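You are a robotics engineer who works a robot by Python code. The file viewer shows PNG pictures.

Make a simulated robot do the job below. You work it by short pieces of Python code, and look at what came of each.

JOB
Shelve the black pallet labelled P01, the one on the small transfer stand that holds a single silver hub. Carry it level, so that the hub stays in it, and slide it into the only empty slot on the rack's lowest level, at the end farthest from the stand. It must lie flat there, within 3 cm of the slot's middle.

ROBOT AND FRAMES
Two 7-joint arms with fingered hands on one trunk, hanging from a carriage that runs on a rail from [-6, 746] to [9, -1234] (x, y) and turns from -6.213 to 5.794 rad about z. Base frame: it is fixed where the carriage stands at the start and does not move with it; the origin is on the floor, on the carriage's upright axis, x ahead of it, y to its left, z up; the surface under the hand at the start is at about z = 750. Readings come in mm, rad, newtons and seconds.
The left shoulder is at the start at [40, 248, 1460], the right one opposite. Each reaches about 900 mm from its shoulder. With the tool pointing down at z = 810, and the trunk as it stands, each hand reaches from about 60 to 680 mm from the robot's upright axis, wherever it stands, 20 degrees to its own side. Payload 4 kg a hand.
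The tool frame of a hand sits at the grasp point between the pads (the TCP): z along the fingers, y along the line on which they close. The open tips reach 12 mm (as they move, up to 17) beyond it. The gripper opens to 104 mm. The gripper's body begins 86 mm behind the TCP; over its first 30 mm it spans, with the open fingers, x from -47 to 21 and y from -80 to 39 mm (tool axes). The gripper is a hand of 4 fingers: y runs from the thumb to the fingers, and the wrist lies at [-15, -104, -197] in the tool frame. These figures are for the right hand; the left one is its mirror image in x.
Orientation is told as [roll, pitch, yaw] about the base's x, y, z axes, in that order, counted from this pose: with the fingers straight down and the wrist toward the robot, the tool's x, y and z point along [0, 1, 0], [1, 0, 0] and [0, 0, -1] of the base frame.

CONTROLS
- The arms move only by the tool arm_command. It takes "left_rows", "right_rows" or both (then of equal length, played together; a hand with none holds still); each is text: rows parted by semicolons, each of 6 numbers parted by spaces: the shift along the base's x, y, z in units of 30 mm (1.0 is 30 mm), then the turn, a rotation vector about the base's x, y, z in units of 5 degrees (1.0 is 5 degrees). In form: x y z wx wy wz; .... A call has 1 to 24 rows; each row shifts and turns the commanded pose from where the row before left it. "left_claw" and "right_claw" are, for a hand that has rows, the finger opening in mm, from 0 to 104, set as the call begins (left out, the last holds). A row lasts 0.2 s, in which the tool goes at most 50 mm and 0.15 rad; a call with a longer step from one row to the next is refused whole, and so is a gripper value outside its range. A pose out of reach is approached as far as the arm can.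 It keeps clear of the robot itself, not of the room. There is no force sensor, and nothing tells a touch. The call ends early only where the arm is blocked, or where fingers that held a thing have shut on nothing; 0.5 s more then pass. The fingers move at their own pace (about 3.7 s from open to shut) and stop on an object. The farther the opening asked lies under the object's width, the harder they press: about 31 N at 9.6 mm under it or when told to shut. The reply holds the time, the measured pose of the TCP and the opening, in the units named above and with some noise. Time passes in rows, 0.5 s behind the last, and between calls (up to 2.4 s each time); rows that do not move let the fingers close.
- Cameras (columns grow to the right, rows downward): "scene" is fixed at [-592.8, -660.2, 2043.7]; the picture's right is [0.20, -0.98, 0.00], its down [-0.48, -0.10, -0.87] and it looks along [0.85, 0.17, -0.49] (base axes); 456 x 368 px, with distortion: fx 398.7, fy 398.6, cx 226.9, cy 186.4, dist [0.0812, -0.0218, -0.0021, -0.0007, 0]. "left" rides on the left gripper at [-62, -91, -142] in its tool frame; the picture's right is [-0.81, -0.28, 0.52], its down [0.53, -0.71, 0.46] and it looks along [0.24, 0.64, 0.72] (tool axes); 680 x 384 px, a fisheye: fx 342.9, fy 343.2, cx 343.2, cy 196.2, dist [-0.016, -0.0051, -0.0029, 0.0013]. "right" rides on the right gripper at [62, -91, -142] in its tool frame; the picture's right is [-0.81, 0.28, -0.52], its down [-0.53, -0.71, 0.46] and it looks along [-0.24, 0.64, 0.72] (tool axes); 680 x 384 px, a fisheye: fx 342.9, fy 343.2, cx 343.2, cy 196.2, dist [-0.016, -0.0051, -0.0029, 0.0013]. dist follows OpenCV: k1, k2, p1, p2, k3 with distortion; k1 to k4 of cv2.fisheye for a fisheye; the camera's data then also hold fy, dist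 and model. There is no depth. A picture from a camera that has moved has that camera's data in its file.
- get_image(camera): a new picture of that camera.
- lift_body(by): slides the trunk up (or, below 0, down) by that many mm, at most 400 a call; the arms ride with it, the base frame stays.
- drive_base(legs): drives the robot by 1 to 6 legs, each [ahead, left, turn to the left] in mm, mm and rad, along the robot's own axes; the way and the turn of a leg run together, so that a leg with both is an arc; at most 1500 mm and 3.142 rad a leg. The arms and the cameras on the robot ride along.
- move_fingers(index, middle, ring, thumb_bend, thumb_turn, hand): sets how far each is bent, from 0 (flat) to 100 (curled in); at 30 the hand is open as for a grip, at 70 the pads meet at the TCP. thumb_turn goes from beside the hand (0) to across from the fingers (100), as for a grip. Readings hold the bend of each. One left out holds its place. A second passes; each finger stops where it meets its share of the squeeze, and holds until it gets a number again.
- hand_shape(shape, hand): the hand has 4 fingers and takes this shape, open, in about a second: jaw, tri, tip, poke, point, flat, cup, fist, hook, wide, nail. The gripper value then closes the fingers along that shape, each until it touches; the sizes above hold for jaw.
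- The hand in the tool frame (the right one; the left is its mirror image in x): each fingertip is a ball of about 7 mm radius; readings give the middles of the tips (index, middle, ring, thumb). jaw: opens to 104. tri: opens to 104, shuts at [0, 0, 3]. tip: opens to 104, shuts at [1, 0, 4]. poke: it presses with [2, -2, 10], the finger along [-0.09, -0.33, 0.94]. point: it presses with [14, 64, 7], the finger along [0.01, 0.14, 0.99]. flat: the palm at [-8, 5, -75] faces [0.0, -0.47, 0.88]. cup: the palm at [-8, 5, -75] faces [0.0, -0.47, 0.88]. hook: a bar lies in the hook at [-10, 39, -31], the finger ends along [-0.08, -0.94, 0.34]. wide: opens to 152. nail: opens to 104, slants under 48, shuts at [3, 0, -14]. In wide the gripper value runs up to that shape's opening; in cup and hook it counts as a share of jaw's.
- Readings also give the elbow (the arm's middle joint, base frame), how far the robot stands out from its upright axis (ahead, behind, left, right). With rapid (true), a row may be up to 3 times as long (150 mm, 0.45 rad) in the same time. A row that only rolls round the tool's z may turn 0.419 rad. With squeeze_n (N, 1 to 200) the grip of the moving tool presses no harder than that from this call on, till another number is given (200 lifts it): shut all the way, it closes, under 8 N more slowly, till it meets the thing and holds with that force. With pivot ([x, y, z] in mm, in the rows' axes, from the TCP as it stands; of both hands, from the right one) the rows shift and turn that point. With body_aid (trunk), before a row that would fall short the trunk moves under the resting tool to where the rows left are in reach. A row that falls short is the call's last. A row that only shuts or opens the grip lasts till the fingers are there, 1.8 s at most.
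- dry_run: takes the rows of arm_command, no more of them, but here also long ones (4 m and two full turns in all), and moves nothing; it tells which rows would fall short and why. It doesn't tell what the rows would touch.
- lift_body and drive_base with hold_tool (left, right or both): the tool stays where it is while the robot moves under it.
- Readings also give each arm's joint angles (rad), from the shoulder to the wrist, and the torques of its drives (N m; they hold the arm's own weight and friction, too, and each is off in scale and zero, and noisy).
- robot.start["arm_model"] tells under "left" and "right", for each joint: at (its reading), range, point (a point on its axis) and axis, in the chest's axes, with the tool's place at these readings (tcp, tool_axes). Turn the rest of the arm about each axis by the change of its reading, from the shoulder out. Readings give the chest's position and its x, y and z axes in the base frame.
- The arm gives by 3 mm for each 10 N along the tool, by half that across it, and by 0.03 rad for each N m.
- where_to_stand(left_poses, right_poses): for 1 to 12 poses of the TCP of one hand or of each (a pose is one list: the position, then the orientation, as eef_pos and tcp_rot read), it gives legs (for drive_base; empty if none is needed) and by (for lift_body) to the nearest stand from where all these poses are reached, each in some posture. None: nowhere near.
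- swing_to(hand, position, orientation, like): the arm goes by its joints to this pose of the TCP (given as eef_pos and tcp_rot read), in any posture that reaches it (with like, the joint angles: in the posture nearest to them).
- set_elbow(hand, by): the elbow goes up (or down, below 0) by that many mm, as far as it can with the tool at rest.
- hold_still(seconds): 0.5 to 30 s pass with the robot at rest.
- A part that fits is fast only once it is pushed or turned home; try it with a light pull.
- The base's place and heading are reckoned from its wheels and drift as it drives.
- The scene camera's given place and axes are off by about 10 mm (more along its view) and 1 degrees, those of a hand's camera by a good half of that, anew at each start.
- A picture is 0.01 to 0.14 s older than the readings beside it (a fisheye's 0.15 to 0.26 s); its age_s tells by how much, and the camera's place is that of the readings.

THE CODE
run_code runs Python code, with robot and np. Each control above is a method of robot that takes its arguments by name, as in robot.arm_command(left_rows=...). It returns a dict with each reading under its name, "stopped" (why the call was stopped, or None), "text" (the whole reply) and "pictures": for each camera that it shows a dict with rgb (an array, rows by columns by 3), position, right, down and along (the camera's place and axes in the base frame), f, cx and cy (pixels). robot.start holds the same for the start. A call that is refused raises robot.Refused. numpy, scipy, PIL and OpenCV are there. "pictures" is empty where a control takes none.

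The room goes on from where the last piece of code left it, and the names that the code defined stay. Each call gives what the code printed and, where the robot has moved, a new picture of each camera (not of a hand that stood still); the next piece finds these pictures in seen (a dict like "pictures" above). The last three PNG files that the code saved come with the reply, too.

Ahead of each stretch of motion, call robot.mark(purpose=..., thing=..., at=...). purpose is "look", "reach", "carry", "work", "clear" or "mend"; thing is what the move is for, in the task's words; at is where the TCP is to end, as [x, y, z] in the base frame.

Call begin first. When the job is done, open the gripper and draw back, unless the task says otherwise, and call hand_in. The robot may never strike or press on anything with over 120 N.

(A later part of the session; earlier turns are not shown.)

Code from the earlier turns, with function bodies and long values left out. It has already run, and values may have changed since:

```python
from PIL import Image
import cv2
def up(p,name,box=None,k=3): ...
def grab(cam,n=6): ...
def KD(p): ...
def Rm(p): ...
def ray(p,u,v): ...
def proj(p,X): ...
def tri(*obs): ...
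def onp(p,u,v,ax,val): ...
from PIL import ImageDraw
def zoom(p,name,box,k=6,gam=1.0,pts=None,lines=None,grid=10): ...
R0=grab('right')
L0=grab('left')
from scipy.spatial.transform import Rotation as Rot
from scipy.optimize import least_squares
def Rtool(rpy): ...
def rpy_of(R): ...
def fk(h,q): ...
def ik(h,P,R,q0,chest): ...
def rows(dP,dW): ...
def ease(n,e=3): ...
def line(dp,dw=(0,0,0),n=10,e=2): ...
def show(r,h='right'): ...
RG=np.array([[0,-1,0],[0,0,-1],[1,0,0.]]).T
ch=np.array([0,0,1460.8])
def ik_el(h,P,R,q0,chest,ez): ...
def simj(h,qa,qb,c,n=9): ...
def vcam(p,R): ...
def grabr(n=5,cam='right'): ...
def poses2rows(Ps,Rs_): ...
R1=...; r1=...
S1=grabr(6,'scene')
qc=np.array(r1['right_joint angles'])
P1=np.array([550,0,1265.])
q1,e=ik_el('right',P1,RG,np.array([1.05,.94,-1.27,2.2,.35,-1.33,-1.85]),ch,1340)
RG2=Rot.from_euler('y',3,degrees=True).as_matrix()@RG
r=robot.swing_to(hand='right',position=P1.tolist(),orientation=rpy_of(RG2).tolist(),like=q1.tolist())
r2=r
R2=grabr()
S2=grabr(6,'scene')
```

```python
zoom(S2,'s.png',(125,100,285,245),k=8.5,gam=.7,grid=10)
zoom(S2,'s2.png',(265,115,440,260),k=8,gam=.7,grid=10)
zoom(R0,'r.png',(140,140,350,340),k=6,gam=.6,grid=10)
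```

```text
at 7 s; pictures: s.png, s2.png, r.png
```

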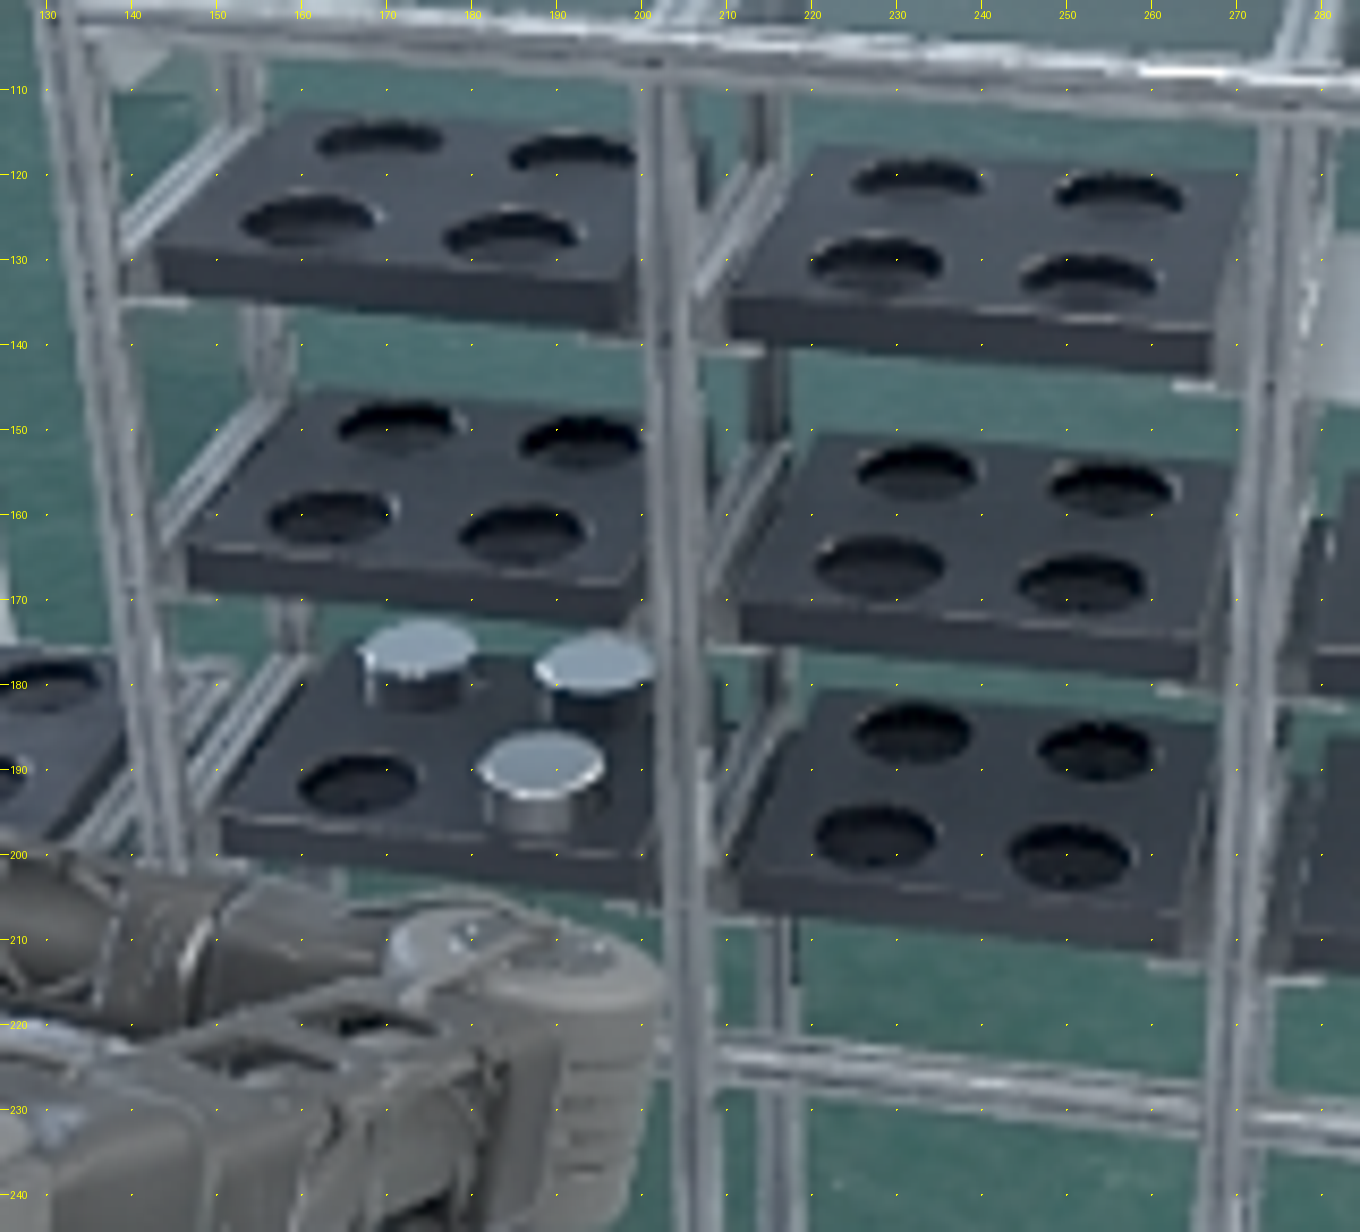

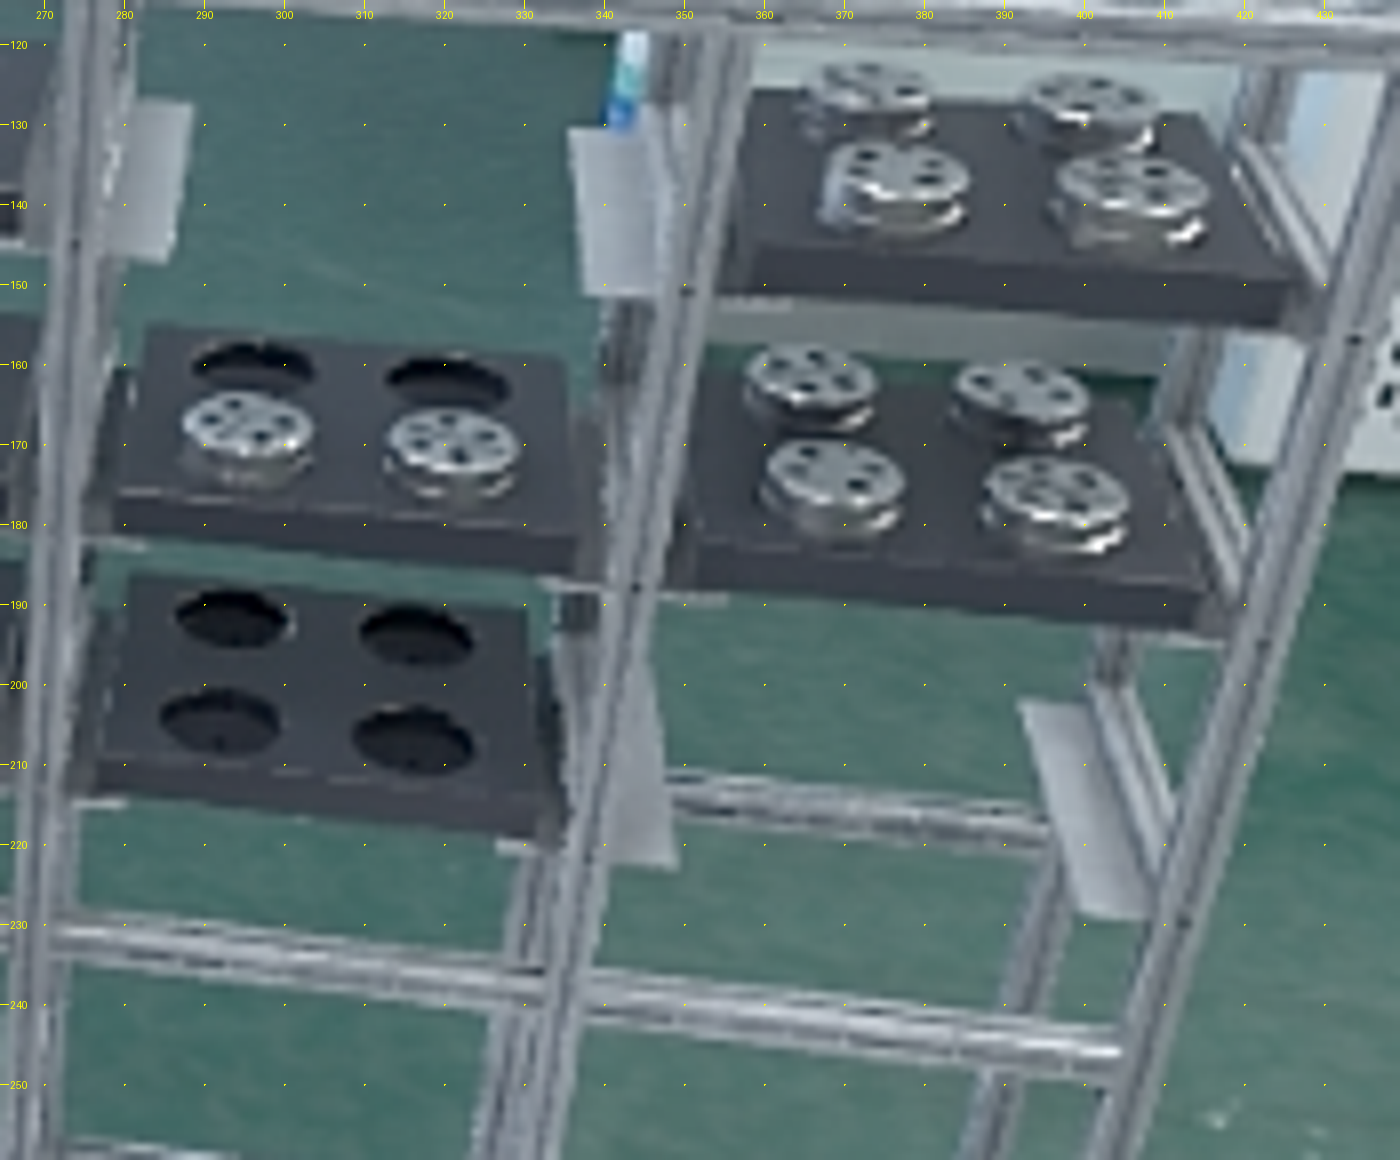

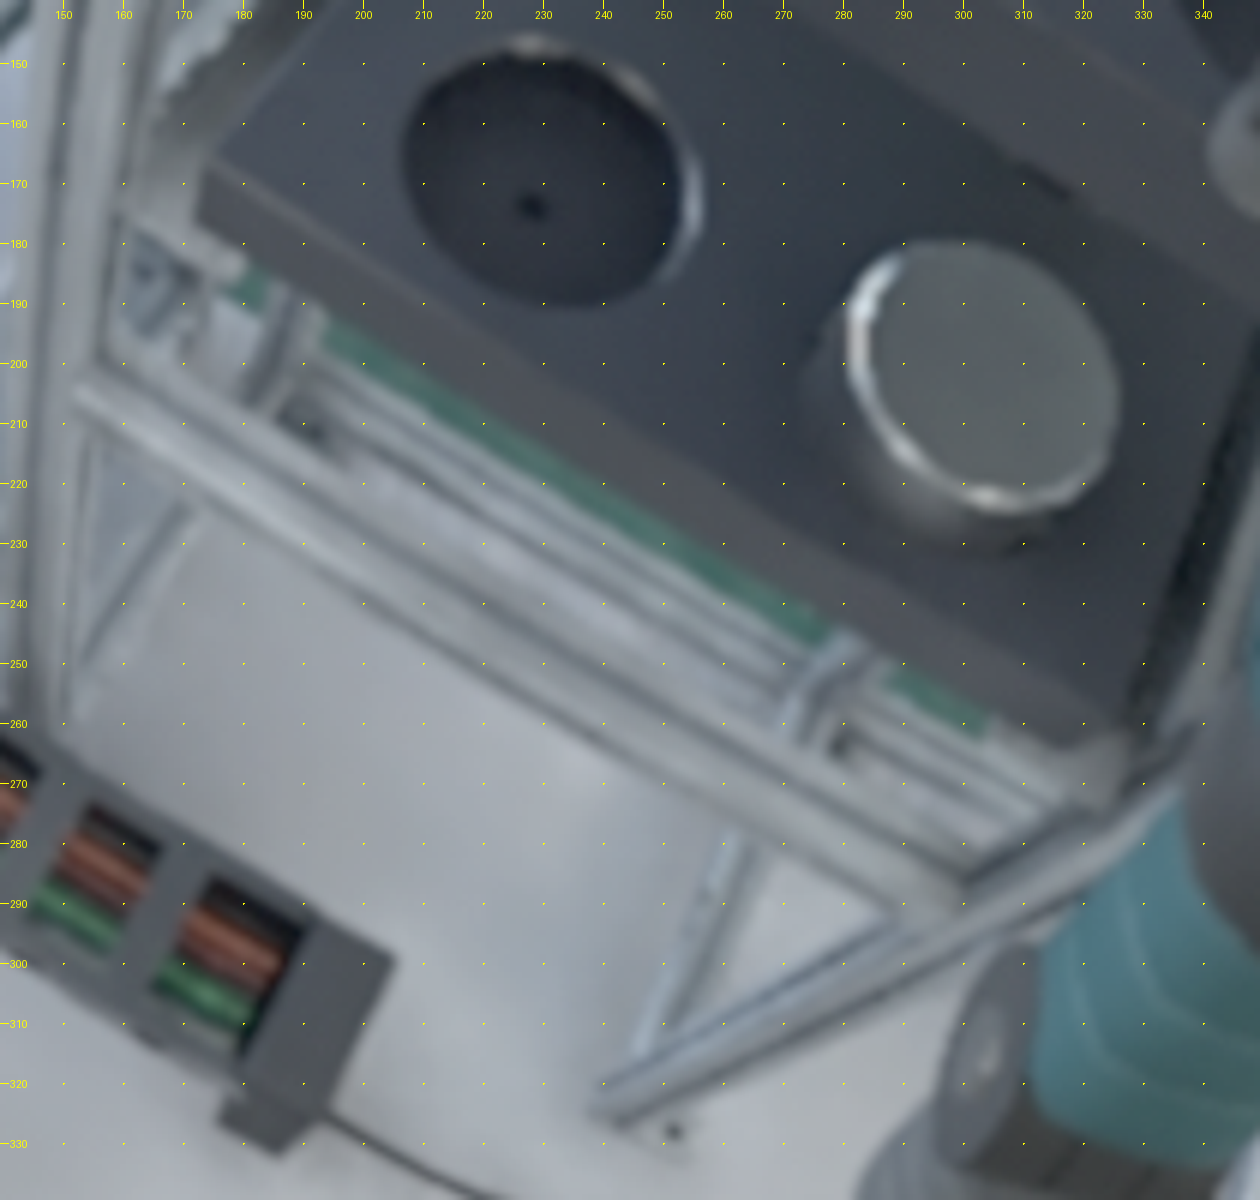

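```python
VIEWS={'R0':(R0,'r'),'R1':(R1,'r'),'R2':(R2,'r'),'L0':(L0,'l'),'S':(S2,'s')}
PAR=dict(D=170,W=195,T=22,a=46,b=45,pd=12,px=773,py=118,pz=1180,pyaw=0,rx=773,ry=-165,rz=1200,ryaw=0,bp=245,lp=140,li=80,lf=-88,lb=88,sli=78,slf=-88,plz=1102)
def Rz(a): return np.array([[np.cos(a),-np.sin(a),0],[np.sin(a),np.cos(a),0],[0,0,1]])
def local(g,f):
    sx={'F':-1,'B':1}[f[1]]; sy={'L':1,'R':-1}[f[2]]
    return {'t':[sx*g['D']/2,sy*g['W']/2,0],'u':[sx*g['D']/2,sy*g['W']/2,-g['T']],'p':[sx*g['a'],sy*g['b'],0],'h':[sx*g['a'],sy*g['b'],-g['pd']],
            'l':[g['lf'] if sx<0 else g['lb'],sy*g['li'],-g['T']],'s':[g['slf'],sy*g['sli'],-g['T']]}[f[0]]
OBS=[('P.tFL','L0',585,88),('P.tFL','R0',25.5,68),('P.tFL','S',83,193),('P.tFL','R2',442,309),
('P.uFL','R2',444.5,294.5),('P.uFR','R2',305.5,212.5),('P.uFR','R0',113.7,146.5),('P.uFL','L0',584.7,104),
('P.tFR','R0',114,138),('P.tFR','S',129.5,198.3),('P.tFR','R2',299.5,227.8),('P.tBL','L0',484,18),('P.tBL','R0',104.5,12),('P.tBR','R2',247.5,279.5),('P.tBL','R2',364.5,337.5),
('P.hBL','L0',535.5,17.5),('P.hBL','R0',108.7,41),('P.hFR','L0',634.7,24.3),('P.hFR','R0',104,103),('P.hFR','R2',329,257.7),('P.hBR','R0',148,66.2),('P.hBR','R2',293.7,282.8),
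('P.pBL','S',110,178.4),('P.pBR','S',129.6,180.4),('P.pFR','S',120.4,191.7),
('hub1','L0',576.5,26.3),('hub1','R0',68,48.8),('hub1','R2',382,320.3),
('hub2','L0',582.7,37),('hub2','R0',56.2,52.5),('hub2','R2',395.8,319.8),
('hub3','L0',605,33.7),('hub3','R0',58.8,64.2),('hub3','R2',388.3,310),
('hub4','L0',598,23.2),('hub4','R0',71,60.2),
('plL','L0',612,135),('plL','R0',36,121),('plL','S',90.5,211.5),('plR','L0',674,80),('plR','R0',92,168),('plR','S',122.5,214.8),
('estop','S',59.6,158.6),('estop','R2',408.5,346),('estop','R1',380,74.5),
('mc1','R2',323.5,346),('mc1','R1',450.5,33.5),('mc1','S',119.7,133.7),
('mc2','R2',515.5,371.5),('mc2','R1',277.5,97),
('box','R0',11,111),('box','L0',417,287),
('foot','R0',251.8,328),('foot','S',213.3,285.8),
('A1.tFL','R0',174,166),('A1.tFL','R2',211,196.8),('A1.tFL','S',150.3,195.3),('A1.uFL','R0',171.7,176),('A1.uFL','R2',221.5,180.5),('A1.uFR','R2',77.5,82.5),('A1.uFR','R0',317,265),('A1.tBL','R2',184.5,259),('A1.tFR','R2',64,92),
('A1.hFL','R0',228,173.7),('A1.hFL','R2',165.8,178),('A1.pFL','S',166.6,191.7),
('bil','R0',303.3,202),('bil','S',188.2,189.4),('bil','R2',85.5,155.3),('bil2','S',173.7,175.6),('bil2','R2',144.3,238.3),
('A1.lFL','R2',211,171),('A1.lFR','R2',88,89),('A1.lFL','R0',179.5,183.5),('A1.lFR','R0',304,262),
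('A2.tFL','R0',197,68),('A2.tFL','R2',135.5,331.5),('A2.tFL','S',146.4,163.7),('A2.uFL','R2',148.3,307.5),('A2.uFL','R0',192,89),('A2.tBL','R0',286,3),('A2.tBL','R2',137.5,350),
('A2.hFL','R0',269.3,90.7),('A2.hBL','R0',307.3,47.8),('A2.hBR','R0',375,94.3),('A2.lFL','R2',132,295),
('scr','R2',173.8,324.5),('scr','R0',163.5,78),
('A2.pFL','S',163.3,160.3),('A2.pFR','S',185.8,162.5),('A2.pBL','S',171.2,149.4),('A2.pBR','S',192.8,151.4),
('A3.pFL','S',160.8,125.3),('A3.pFR','S',184.6,127.3),('A3.pBL','S',169,116),('A3.pBR','S',192,117.8),
('A3.tBL','R1',578,31),('A3.tFL','R1',568,104),
('B3.pFL','S',227.6,130.4),('B3.pFR','S',252.6,132.4),('B3.pBL','S',232.4,120.7),('B3.pBR','S',256.3,122.4),
('B2.pFL','S',228,166),('B2.pFR','S',251.8,168.2),('B2.pBL','S',232.4,154.8),('B2.pBR','S',255.2,157),
('B1.pFL','S',227.4,197.8),('B1.pFR','S',250.3,200.2),('B1.pBL','S',232,185.7),('B1.pBR','S',253.4,187.8),
('C1.pFL','S',292,204.6),('C1.pFR','S',316.1,207.1),('C1.pBL','S',293.5,191.8),('C1.pBR','S',316.5,194),
('C2.pBL','S',296,160.5),('C2.pBR','S',320.5,162.6),
('C3.lFL','S',285.3,147),('C3.lBL','S',288.6,127.5),('C3.lFR','S',337.6,151),('C3.lBR','S',335.5,130.4),
('D1.lFL','S',349.3,222.8),('D1.lFR','S',398.6,228.5),('D1.lBR','S',391.7,202),('C1.lFR','S',326.7,220),('C1.lFL','S',280.2,214.6),('B1.lFR','S',259.6,212.5),
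('D2.uFR','S',413.6,193.2),('D2.tFR','S',415,187.8),('D3.tFR','S',425.7,149.6),('D3.uFR','S',424,155.4),('D3.tBR','S',414.3,128.7),('D3.tFL','S',358.8,145.3),('D2.lFL','S',355.5,189),('D3.lFL','S',363.3,152.3),
]
def camadj(p,m):
    c=dict(p); M=Rm(p); c['position']=p['position']+M.T@m[:3]; M2=Rot.from_rotvec(m[3:]/1000).as_matrix()@M
    c['right'],c['down'],c['along']=M2; return c
def solveBA(OBS,viewsig={},verbose=True):
    free=sorted({o[0] for o in OBS if '.' not in o[0]}); pals=sorted({o[0][:2] for o in OBS if '.' in o[0] and o[0][0] in 'ABCD'})
    keys=list(PAR); vs=list(VIEWS)
    x0=np.r_[[PAR[k] for k in keys],np.zeros(18),np.zeros(6*len(vs)),np.zeros(3*len(pals)),np.concatenate([tri(*[(VIEWS[o[1]][0],o[2],o[3]) for o in OBS if o[0]==f])[0] for f in free])]
    def unpack(x):
        g=dict(zip(keys,x)); i=len(keys); m=dict(zip('rls',x[i:i+18].reshape(3,6))); i+=18
        v=dict(zip(vs,x[i:i+6*len(vs)].reshape(-1,6))); i+=6*len(vs)
        po=dict(zip(pals,x[i:i+3*len(pals)].reshape(-1,3))); i+=3*len(pals)
        fp=dict(zip(free,x[i:].reshape(-1,3))); return g,m,v,po,fp
    def pt(n,g,po,fp):
        if '.' not in n: return fp[n]
        o,f=n.split('.'); l=np.array(local(g,f))
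        if o=='P': return np.array([g['px'],g['py'],g['pz']])+Rz(g['pyaw'])@l
        if f[0]!='l': l=Rz(po[o][2]/100)@l+[po[o][0],po[o][1],0]
        return np.array([g['rx'],g['ry'],g['rz']])+Rz(g['ryaw'])@(l+[0,-'ABCD'.index(o[0])*g['bp'],(int(o[1])-1)*g['lp']])
    def res(x):
        g,m,v,po,fp=unpack(x); out=np.zeros((len(OBS),2))
        for vn,(p,k) in VIEWS.items():
            idx=[i for i,o in enumerate(OBS) if o[1]==vn]
            if idx: out[idx]=(proj(camadj(p,m[k]+v[vn]),[pt(OBS[i][0],g,po,fp) for i in idx])-[OBS[i][2:4] for i in idx])/(0.35 if k=='s' else 0.7)
        pr=[m['r']/[4,4,5,7,7,7],m['l']/[4,4,5,7,7,7],m['s']/[8,8,14,14,14,14]]+[v[n]/np.array(viewsig.get(n,[.4,.4,.4,1.2,1.2,1.2])) for n in vs]+[po[n]/[1.5,1.5,.7] for n in pals]
        return np.r_[out.ravel(),np.concatenate(pr),(fp['plL'][2]-g['plz'])/.5,(fp['plR'][2]-g['plz'])/.5]
    s=least_squares(res,x0,loss='soft_l1',f_scale=1.5,x_scale='jac'); g,m,v,po,fp=unpack(s.x)
    sd=np.sqrt(np.diag(np.linalg.pinv(s.jac.T@s.jac)))
    if verbose:
        print({k:(round(float(g[k]),3),round(float(sd[i]),2)) for i,k in enumerate(keys)}); print({k:m[k].round(1).tolist() for k in m}); print({k:v[k].round(1).tolist() for k in v})
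        print({k:po[k].round(1).tolist() for k in po}); print({k:fp[k].round(1).tolist() for k in fp})
        e=s.fun[:2*len(OBS)].reshape(-1,2); print('rms',e.std(),[(o[:2],x.round(1).tolist()) for o,x in zip(OBS,e) if np.abs(x).max()>2.5])
    return g,m,v,po,fp,{n:camadj(p,m[k]+v[n]) for n,(p,k) in VIEWS.items()}
G,MNT,VV,PO,FP,CAM=solveBA(OBS)
```

```text
code17:69: RuntimeWarning: invalid value encountered in sqrt
  sd=np.sqrt(np.diag(np.linalg.pinv(s.jac.T@s.jac)))
{'D': (171.525, 2.11), 'W': (200.0, 2.32), 'T': (21.304, 0.47), 'a': (47.829, 0.63), 'b': (45.138, 0.55), 'pd': (11.921, 0.52), 'px': (775.989, 4.89), 'py': (113.733, 2.67), 'pz': (1164.685, 4.31), 'pyaw': (0.02, 0.0), 'rx': (783.727, 4.79), 'ry': (-173.883, 1.26), 'rz': (1188.579, 4.12), 'ryaw': (0.015, 0.0), 'bp': (248.483, 2.9), 'lp': (139.785, 1.68), 'li': (84.831, 1.03), 'lf': (-92.706, 1.54), 'lb': (79.618, 2.39), 'sli': (-3348.73, 0.0), 'slf': (1393.306, nan), 'plz': (1089.859, 5.33)}
{'r': [0.5, 5.7, 7.8, 10.3, -12.9, 7.5], 'l': [11.9, -0.5, 11.7, 10.7, -0.5, 10.9], 's': [-2.1, 0.6, 50.2, 17.1, 7.6, 5.5]}
{'R0': [-0.1, 0.7, 0.3, 0.3, 13.0, -0.4], 'R1': [-0.1, -1.1, -0.6, -1.6, -2.2, 1.3], 'R2': [0.3, 0.1, 0.2, 1.5, -0.7, -0.5], 'L0': [0.1, -0.0, 0.0, 0.2, -0.0, 0.2], 'S': [-0.0, 0.0, 0.0, 0.1, 0.1, 0.0]}
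{'A1': [-2.8, -1.9, 0.3], 'A2': [-1.0, 1.2, -0.3], 'A3': [0.0, -0.6, -1.4], 'B1': [-0.4, 0.5, 0.1], 'B2': [-0.1, -0.7, 0.1], 'B3': [2.0, 1.0, -0.0], 'C1': [-0.1, -0.6, -0.1], 'C2': [-0.5, 0.6, 0.0], 'C3': [-0.0, -0.0, 0.0], 'D1': [-0.0, -0.0, 0.0], 'D2': [1.1, -0.5, 0.3], 'D3': [1.4, 0.6, 0.8]}
{'bil': [734.4, -220.8, 1209.7], 'bil2': [828.2, -129.7, 1209.2], 'box': [769.1, 523.7, 768.7], 'estop': [1765.2, 1083.9, 697.5], 'foot': [687.6, -327.2, 761.6], 'hub1': [742.6, 165.3, 1185.1], 'hub2': [726.1, 173.8, 1185.0], 'hub3': [713.5, 150.5, 1185.6], 'hub4': [730.4, 142.0, 1185.5], 'mc1': [2332.1, 884.7, 678.6], 'mc2': [1554.7, 1845.1, 679.2], 'plL': [669.6, 180.8, 1089.5], 'plR': [672.0, 41.8, 1090.2], 'scr': [684.6, -50.2, 1310.3]}
rms 15.356554349652866 [(('P.tBL', 'R2'), [-4.3, -0.6]), (('plL', 'R0'), [-4.0, -1.0]), (('A1.lFR', 'R2'), [-0.5, -4.3]), (('A2.tFL', 'R0'), [1.7, 3.5]), (('A3.tBL', 'R1'), [-5.5, -140.7]), (('A3.tFL', 'R1'), [1.5, -208.9]), (('D1.lFR', 'S'), [2.5, -1.5])]
at 7 s; pictures: none, as the robot has not moved
```

```python
OBS=[(o[0].replace('A3','A2'),)+o[1:] if o[1]=='R1' else o for o in OBS]
OBS=[o for o in OBS if o[:2] not in [('P.tBL','R2'),('A1.lFR','R2')]]
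OBS+=[('P.sFR','R2',326.5,223.5),('P.sFL','R2',429.5,285),('P.sFL','L0',599,94.5),('P.sFR','R0',100.5,140)]
G,MNT,VV,PO,FP,CAM=solveBA(OBS)
print()
G,MNT,VV,PO,FP,CAM=solveBA(OBS,{n:[1,1,1,4,4,4] for n in ['R0','R1','R2']})
for p,rr in [(R0,robot.start),(R1,r1),(R2,r2)]:
    Rs=Rtool(rr['right_tcp_rot']); print((Rm(p)@Rs).round(4).tolist(),(Rs.T@(p['position']-np.array(rr['right_eef_pos']))).round(1))
    pp,RR,_=fk('right',rr['right_joint angles']); print(pp+rr['chest position']-rr['right_eef_pos'],Rot.from_matrix(RR@Rs.T).as_rotvec())
ft=np.array(r2['right_fingertips'])@Rtool(r2['right_tcp_rot']).T+r2['right_eef_pos']
print(proj(R2,ft),proj(CAM['R2'],ft))
print(proj(S2,[r1['right_elbow']]),proj(CAM['S'],[r1['right_elbow']]))
ft1=np.array(r1['right_fingertips'])@Rtool(r1['right_tcp_rot']).T+r1['right_eef_pos']
print(proj(S2,ft1),proj(CAM['S'],ft1))
c=dict(CAM['S']);c['rgb']=S1['rgb']
zoom(c,'s.png',(80,135,170,200),k=14,gam=.8,grid=10,pts=np.r_[ft1,[R1['position']]])
zoom(CAM['R2'],'r.png',(300,130,420,260),k=8,gam=.8,grid=10,pts=ft)
```

```text
{'D': (174.988, 1.46), 'W': (204.112, 1.43), 'T': (22.081, 0.42), 'a': (48.765, 0.47), 'b': (46.051, 0.36), 'pd': (12.322, 0.48), 'px': (775.648, 2.82), 'py': (116.803, 1.71), 'pz': (1170.395, 2.59), 'pyaw': (0.009, 0.0), 'rx': (780.38, 2.93), 'ry': (-177.317, 0.93), 'rz': (1194.465, 2.46), 'ryaw': (0.008, 0.0), 'bp': (254.342, 1.76), 'lp': (143.796, 1.03), 'li': (86.92, 0.67), 'lf': (-94.269, 1.31), 'lb': (80.667, 2.33), 'sli': (77.501, 0.81), 'slf': (-88.936, 1.05), 'plz': (1093.809, 3.3)}
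{'r': [4.6, 9.7, -5.3, 7.0, -9.8, -0.9], 'l': [0.8, 2.2, 4.3, 5.9, 0.5, 5.0], 's': [-6.9, -9.4, 4.4, 21.1, 0.3, 1.0]}
{'R0': [-0.1, 0.3, 0.0, 0.2, 6.1, -0.5], 'R1': [0.0, -0.3, -0.1, -1.7, -1.8, 0.2], 'R2': [0.1, 0.0, 0.1, 1.7, -0.7, 0.2], 'L0': [0.0, 0.0, 0.0, 0.2, 0.0, 0.1], 'S': [-0.0, -0.0, 0.0, 0.1, 0.0, 0.0]}
{'A1': [-2.1, -1.6, 0.1], 'A2': [-2.0, 1.3, -0.2], 'A3': [0.6, -0.8, -0.1], 'B1': [-0.0, 0.5, 0.0], 'B2': [-0.0, -0.7, 0.0], 'B3': [1.3, 0.8, -0.1], 'C1': [0.2, -0.6, -0.2], 'C2': [-0.6, 0.5, 0.0], 'C3': [-0.0, -0.0, -0.0], 'D1': [0.0, 0.0, -0.0], 'D2': [1.1, -0.8, 0.4], 'D3': [0.9, 0.8, 0.6]}
{'bil': [730.2, -224.4, 1216.0], 'bil2': [827.3, -132.4, 1215.1], 'box': [772.5, 534.9, 770.0], 'estop': [1764.0, 1077.9, 704.6], 'foot': [686.9, -332.1, 750.7], 'hub1': [741.6, 169.9, 1191.5], 'hub2': [724.8, 178.6, 1191.5], 'hub3': [712.0, 155.1, 1191.9], 'hub4': [729.2, 146.1, 1191.7], 'mc1': [2333.7, 872.2, 682.9], 'mc2': [1556.2, 1835.4, 692.3], 'plL': [667.8, 186.5, 1093.5], 'plR': [669.4, 44.5, 1094.1], 'scr': [679.6, -50.4, 1319.3]}
rms 0.7196613953838754 [(('plL', 'R0'), [-4.2, -0.9])]

{'D': (175.039, 1.53), 'W': (203.859, 1.49), 'T': (22.343, 0.42), 'a': (48.755, 0.49), 'b': (46.006, 0.38), 'pd': (12.576, 0.48), 'px': (776.856, 3.26), 'py': (117.785, 2.0), 'pz': (1170.986, 2.96), 'pyaw': (0.009, 0.0), 'rx': (782.082, 3.27), 'ry': (-176.315, 1.51), 'rz': (1193.689, 2.86), 'ryaw': (0.005, 0.0), 'bp': (254.387, 1.84), 'lp': (143.704, 1.08), 'li': (86.823, 0.7), 'lf': (-94.212, 1.31), 'lb': (81.377, 2.34), 'sli': (77.354, 0.83), 'slf': (-88.817, 1.07), 'plz': (1094.425, 3.62)}
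{'r': [5.3, 9.2, -2.8, 5.1, -6.4, -2.0], 'l': [-0.1, 1.5, 4.9, 5.8, 1.5, 4.9], 's': [-9.5, -6.3, 5.5, 19.1, -0.8, -0.7]}
{'R0': [0.0, 0.5, 0.1, -0.4, 7.9, -1.6], 'R1': [0.1, -0.4, -0.3, -3.6, -6.0, 0.9], 'R2': [0.2, 0.2, 0.1, 8.7, -2.5, 0.0], 'L0': [-0.0, 0.0, 0.0, 0.1, 0.0, 0.1], 'S': [-0.0, -0.0, 0.0, 0.1, -0.0, -0.0]}
{'A1': [-2.1, -1.3, 0.3], 'A2': [-1.8, 1.1, -0.1], 'A3': [0.8, -0.7, -0.1], 'B1': [0.0, 0.6, 0.0], 'B2': [0.0, -0.7, 0.1], 'B3': [1.4, 0.7, -0.0], 'C1': [0.2, -0.5, -0.1], 'C2': [-0.6, 0.6, 0.0], 'C3': [-0.0, -0.0, 0.0], 'D1': [0.0, 0.0, -0.0], 'D2': [0.9, -0.8, 0.3], 'D3': [0.5, 0.7, 0.7]}
{'bil': [731.7, -223.1, 1215.0], 'bil2': [829.2, -131.2, 1214.7], 'box': [771.4, 534.6, 777.2], 'estop': [1756.6, 1068.5, 715.9], 'foot': [689.7, -329.2, 748.4], 'hub1': [742.9, 170.8, 1192.1], 'hub2': [726.1, 179.5, 1192.0], 'hub3': [713.3, 155.9, 1192.3], 'hub4': [730.3, 147.2, 1192.2], 'mc1': [2288.7, 846.0, 709.8], 'mc2': [1543.2, 1802.7, 712.1], 'plL': [669.1, 187.6, 1094.2], 'plR': [670.6, 45.8, 1094.7], 'scr': [681.8, -49.5, 1318.2]}
rms 0.6606332404586378 [(('plL', 'R0'), [-3.9, -0.7])]
[[-0.8099, 0.2768, -0.5172], [-0.534, -0.7128, 0.4547], [-0.2428, 0.6444, 0.7252]] [  61.7  -90.7 -141.8]
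[0.13272702 0.76250213 0.12614204] [-9.81857175e-04  9.62960389e-05  1.05623047e-03]
[[-0.8107, 0.2761, -0.5162], [-0.5332, -0.7123, 0.4564], [-0.2415, 0.6453, 0.7247]] [  60.1  -90.  -142.1]
[1.00565994 0.88393826 0.48485763] [ 0.00182141 -0.00108731  0.00080984]
[[-0.8099, 0.2753, -0.5178], [-0.5333, -0.7131, 0.455], [-0.2441, 0.6448, 0.7244]] [  63.8  -91.3 -140.8]
[0.66255053 0.57455447 0.75082072] [0.00154942 0.0009994  0.00119414]
[[352.64322709 208.1628591 ]
 [376.45192819 222.37810023]
 [401.66521004 231.01730561]
 [327.02989889 322.50540133]] [[340.15040658 187.34634822]
 [364.05456148 201.88188321]
 [389.28830993 210.68749558]
 [312.91480707 297.727227  ]]
[[214.25585812 249.04865007]] [[217.34832546 243.74868415]]
[[ 92.42847611 176.3522671 ]
 [ 96.08147638 179.94901734]
 [100.4885714  182.28254283]
 [ 91.72990914 186.61717231]] [[ 94.25067156 170.51991161]
 [ 97.93211272 174.12329471]
 [102.36241689 176.45780616]
 [ 93.73418075 180.91925335]]
at 7 s; pictures: s.png, r.png
```

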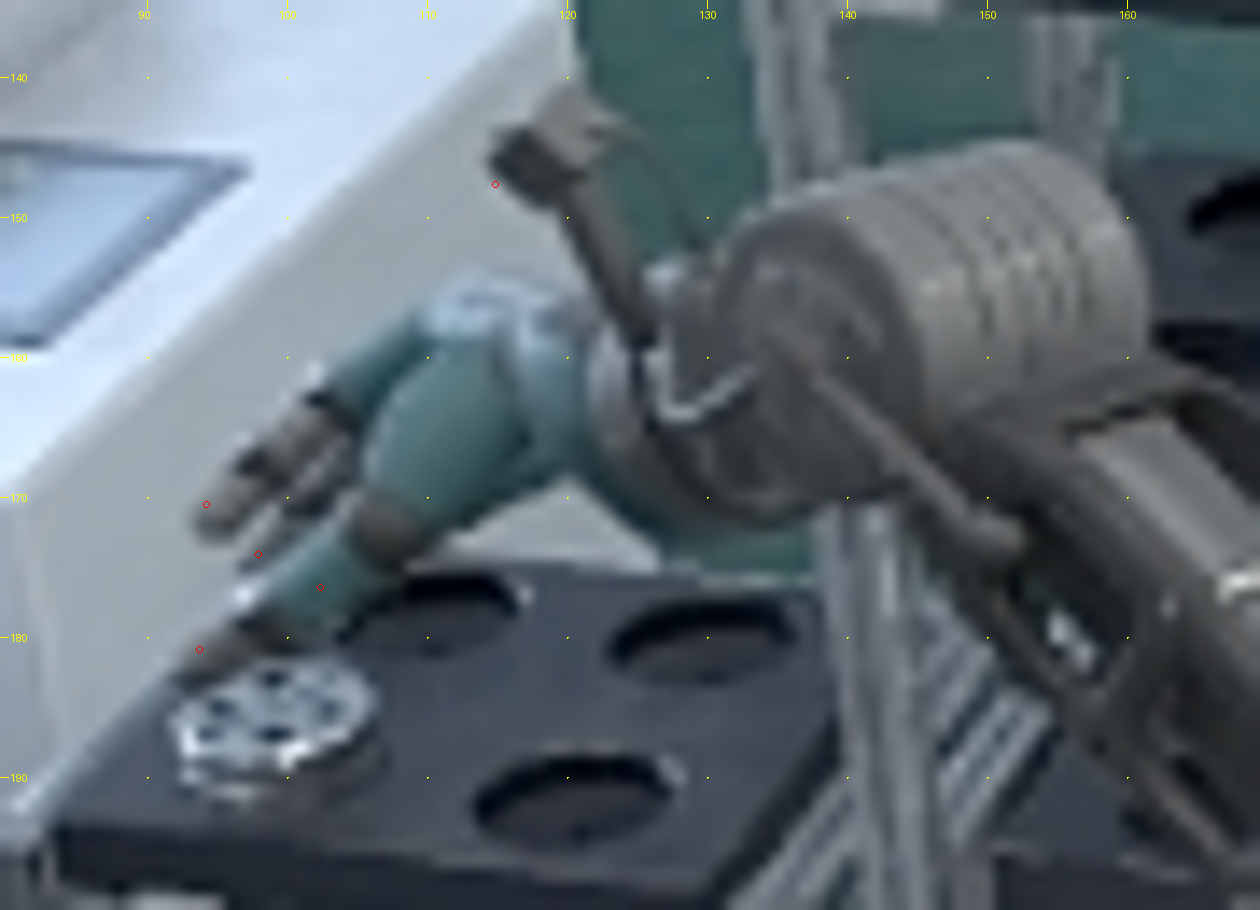

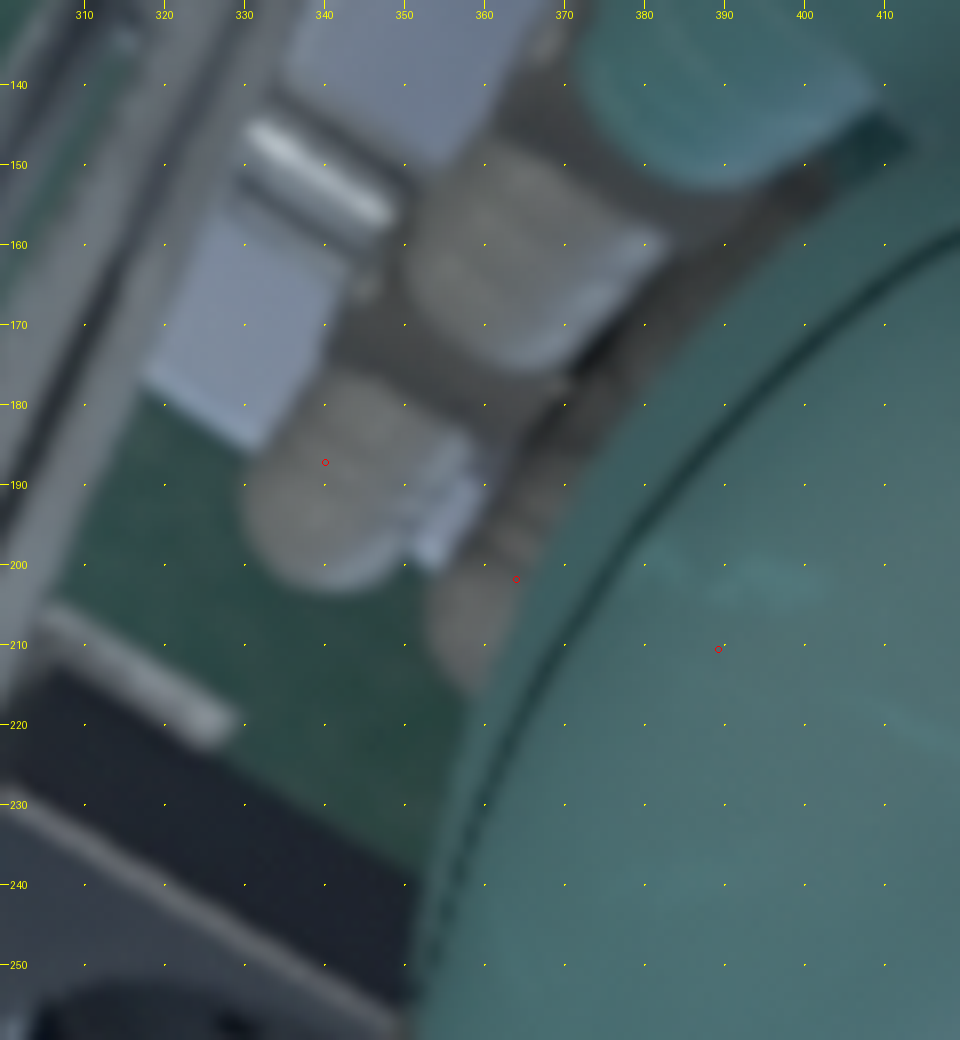

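```python
Lp=np.array(r2['left_eef_pos']); LR=Rtool(r2['left_tcp_rot']); print(Lp,r2['left_tcp_rot'])
def ortho(c,O,U,V,ur,vr,k=5,gam=.8,name='o.png',step=20,marks=[]):
    us=np.arange(ur[0],ur[1],1/k); vs=np.arange(vr[0],vr[1],1/k); uu,vv=np.meshgrid(us,vs)
    X=np.array(O)+uu.reshape(-1,1)*np.array(U)+vv.reshape(-1,1)*np.array(V)
    q=proj(c,X).astype(np.float32); a=(255*(c['rgb']/255.)**gam).astype(np.uint8)
    im=Image.fromarray(cv2.remap(a,q[:,0].reshape(uu.shape),q[:,1].reshape(uu.shape),cv2.INTER_CUBIC)); d=ImageDraw.Draw(im)
    for u in range(int(np.ceil(ur[0]/step))*step,int(ur[1]),step):
        x=(u-ur[0])*k; d.text((x-8,2),str(u),fill='yellow')
        for v in range(int(np.ceil(vr[0]/step))*step,int(vr[1]),step):
            y=(v-vr[0])*k; d.line([x-2,y,x+2,y],fill='yellow'); d.line([x,y-2,x,y+2],fill='yellow')
    for v in range(int(np.ceil(vr[0]/step))*step,int(vr[1]),step): d.text((2,(v-vr[0])*k-5),str(v),fill='yellow')
    for u,v,r_ in marks:
        x=(u-ur[0])*k;y=(v-vr[0])*k; d.ellipse([x-r_*k,y-r_*k,x+r_*k,y+r_*k],outline='red')
    im.save(name)
ortho(CAM['R1'],Lp,LR[:,2],LR[:,1],(-240,30),(-150,90),k=5,marks=[(1.7,-60.3,7),(2.2,57.4,7),(-197,-104,5),(-75,5,2)])
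```

```text
[ 604.5  455.4 1287.4] [0.001, 0.0, 0.0]
at 7 s; pictures: o.png
```

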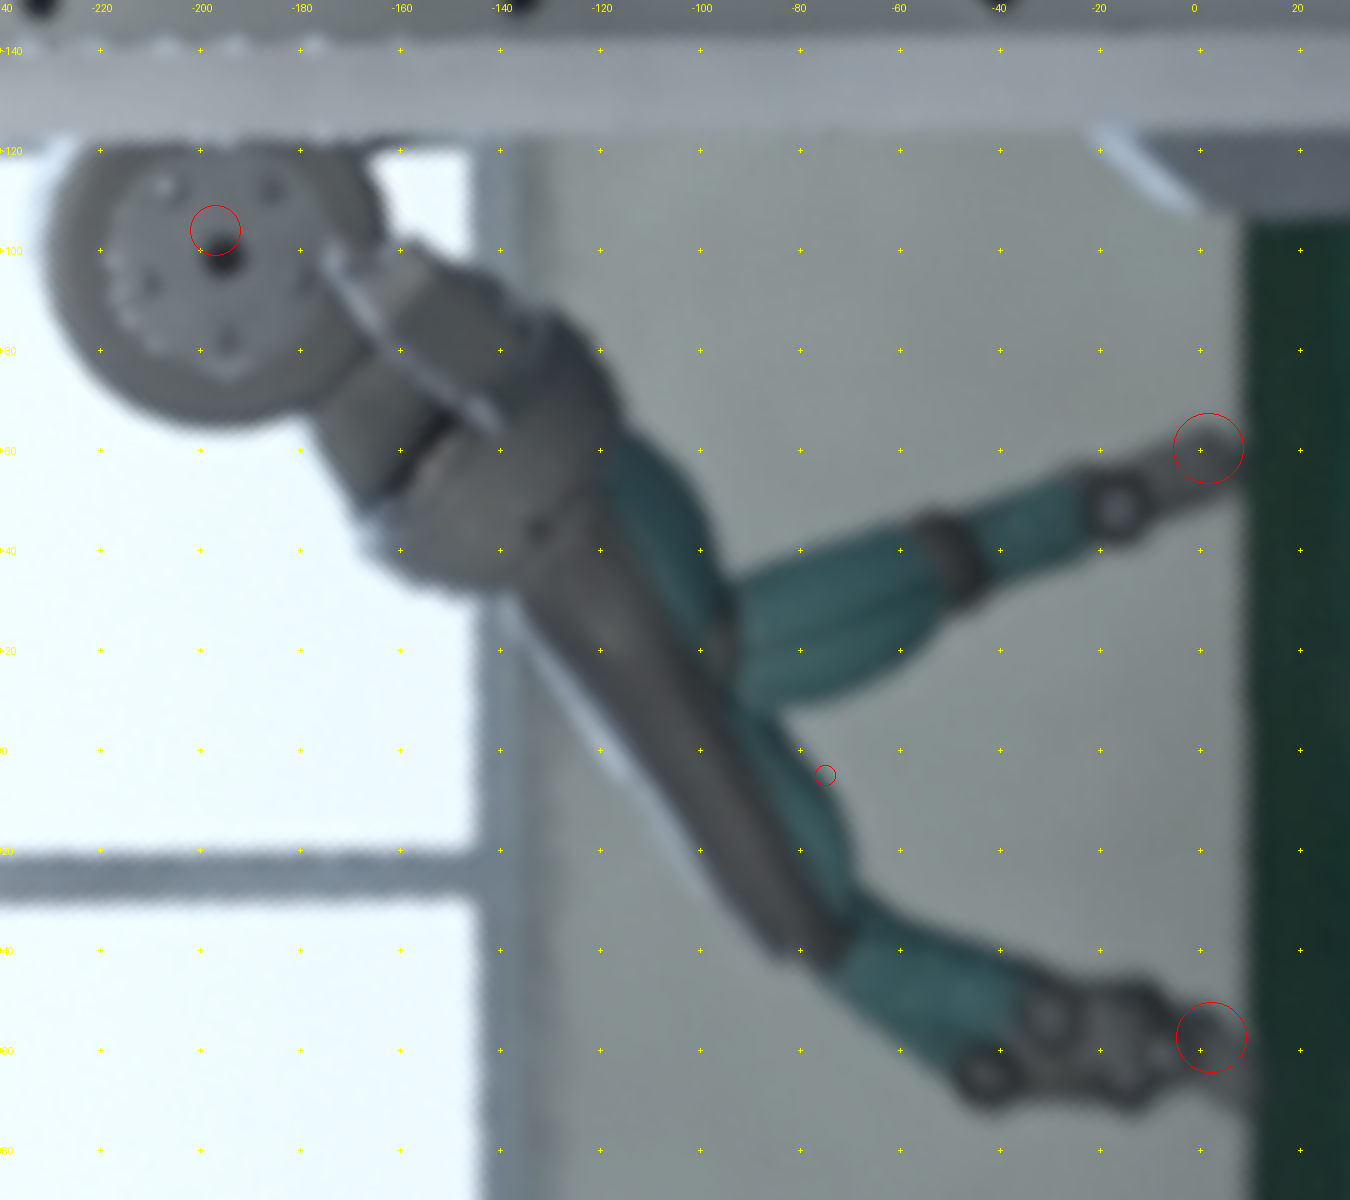

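```python
for uv in [(265,383),(310,328)]: print(onp(CAM['R1'],*uv,2,1094),onp(CAM['R1'],*uv,2,1130))
robot.mark(purpose="reach",thing="black pallet P01",at=[750,115,1160])
r=robot.drive_base(legs=[[0,100,0]]); show(r); r3=r
R3=grabr(); S3=grabr(6,'scene'); L3=grabr(4,'left')
zoom(S3,'s.png',(0,0,456,368),k=3,gam=.8,grid=20)
zoom(R3,'r.png',(120,110,420,340),k=4.5,gam=.6,grid=10)
```

```text
[ 332.4  216.8 1094. ] [ 340.   189.6 1130. ]
[ 445.1  211.2 1094. ] [ 443.2  184.4 1130. ]
stopped None
t 8.1
right_eef_pos [549.5, 101.2, 1266.7]
right_tcp_rot [-0.001, 1.514, 3.141]
right_opening 55.7
right_bend [49.0, 49.0, 48.0, 48.0, 100.0]
right_fingertips [[7.0, 33.7, 3.9], [-10.8, 35.1, 4.5], [-26.8, 36.4, -0.1], [0.1, -36.2, 3.0]]
right_joint angles [1.166, 0.361, -1.428, 1.986, 0.346, -1.665, -1.679]
right_joint torques [14.27, -2.98, 9.57, 2.51, -1.03, 0.16, 0.71]
right_elbow [330.4, -235.4, 1340.8]
robot x, y, heading [-3.7, 100.1, 0.001]
chest position [-0.4, 100.2, 1459.6]
stands out [681.0, 94.0, 549.0, 395.0]
at 8 s; pictures: scene, right, left, s.png, r.png
```

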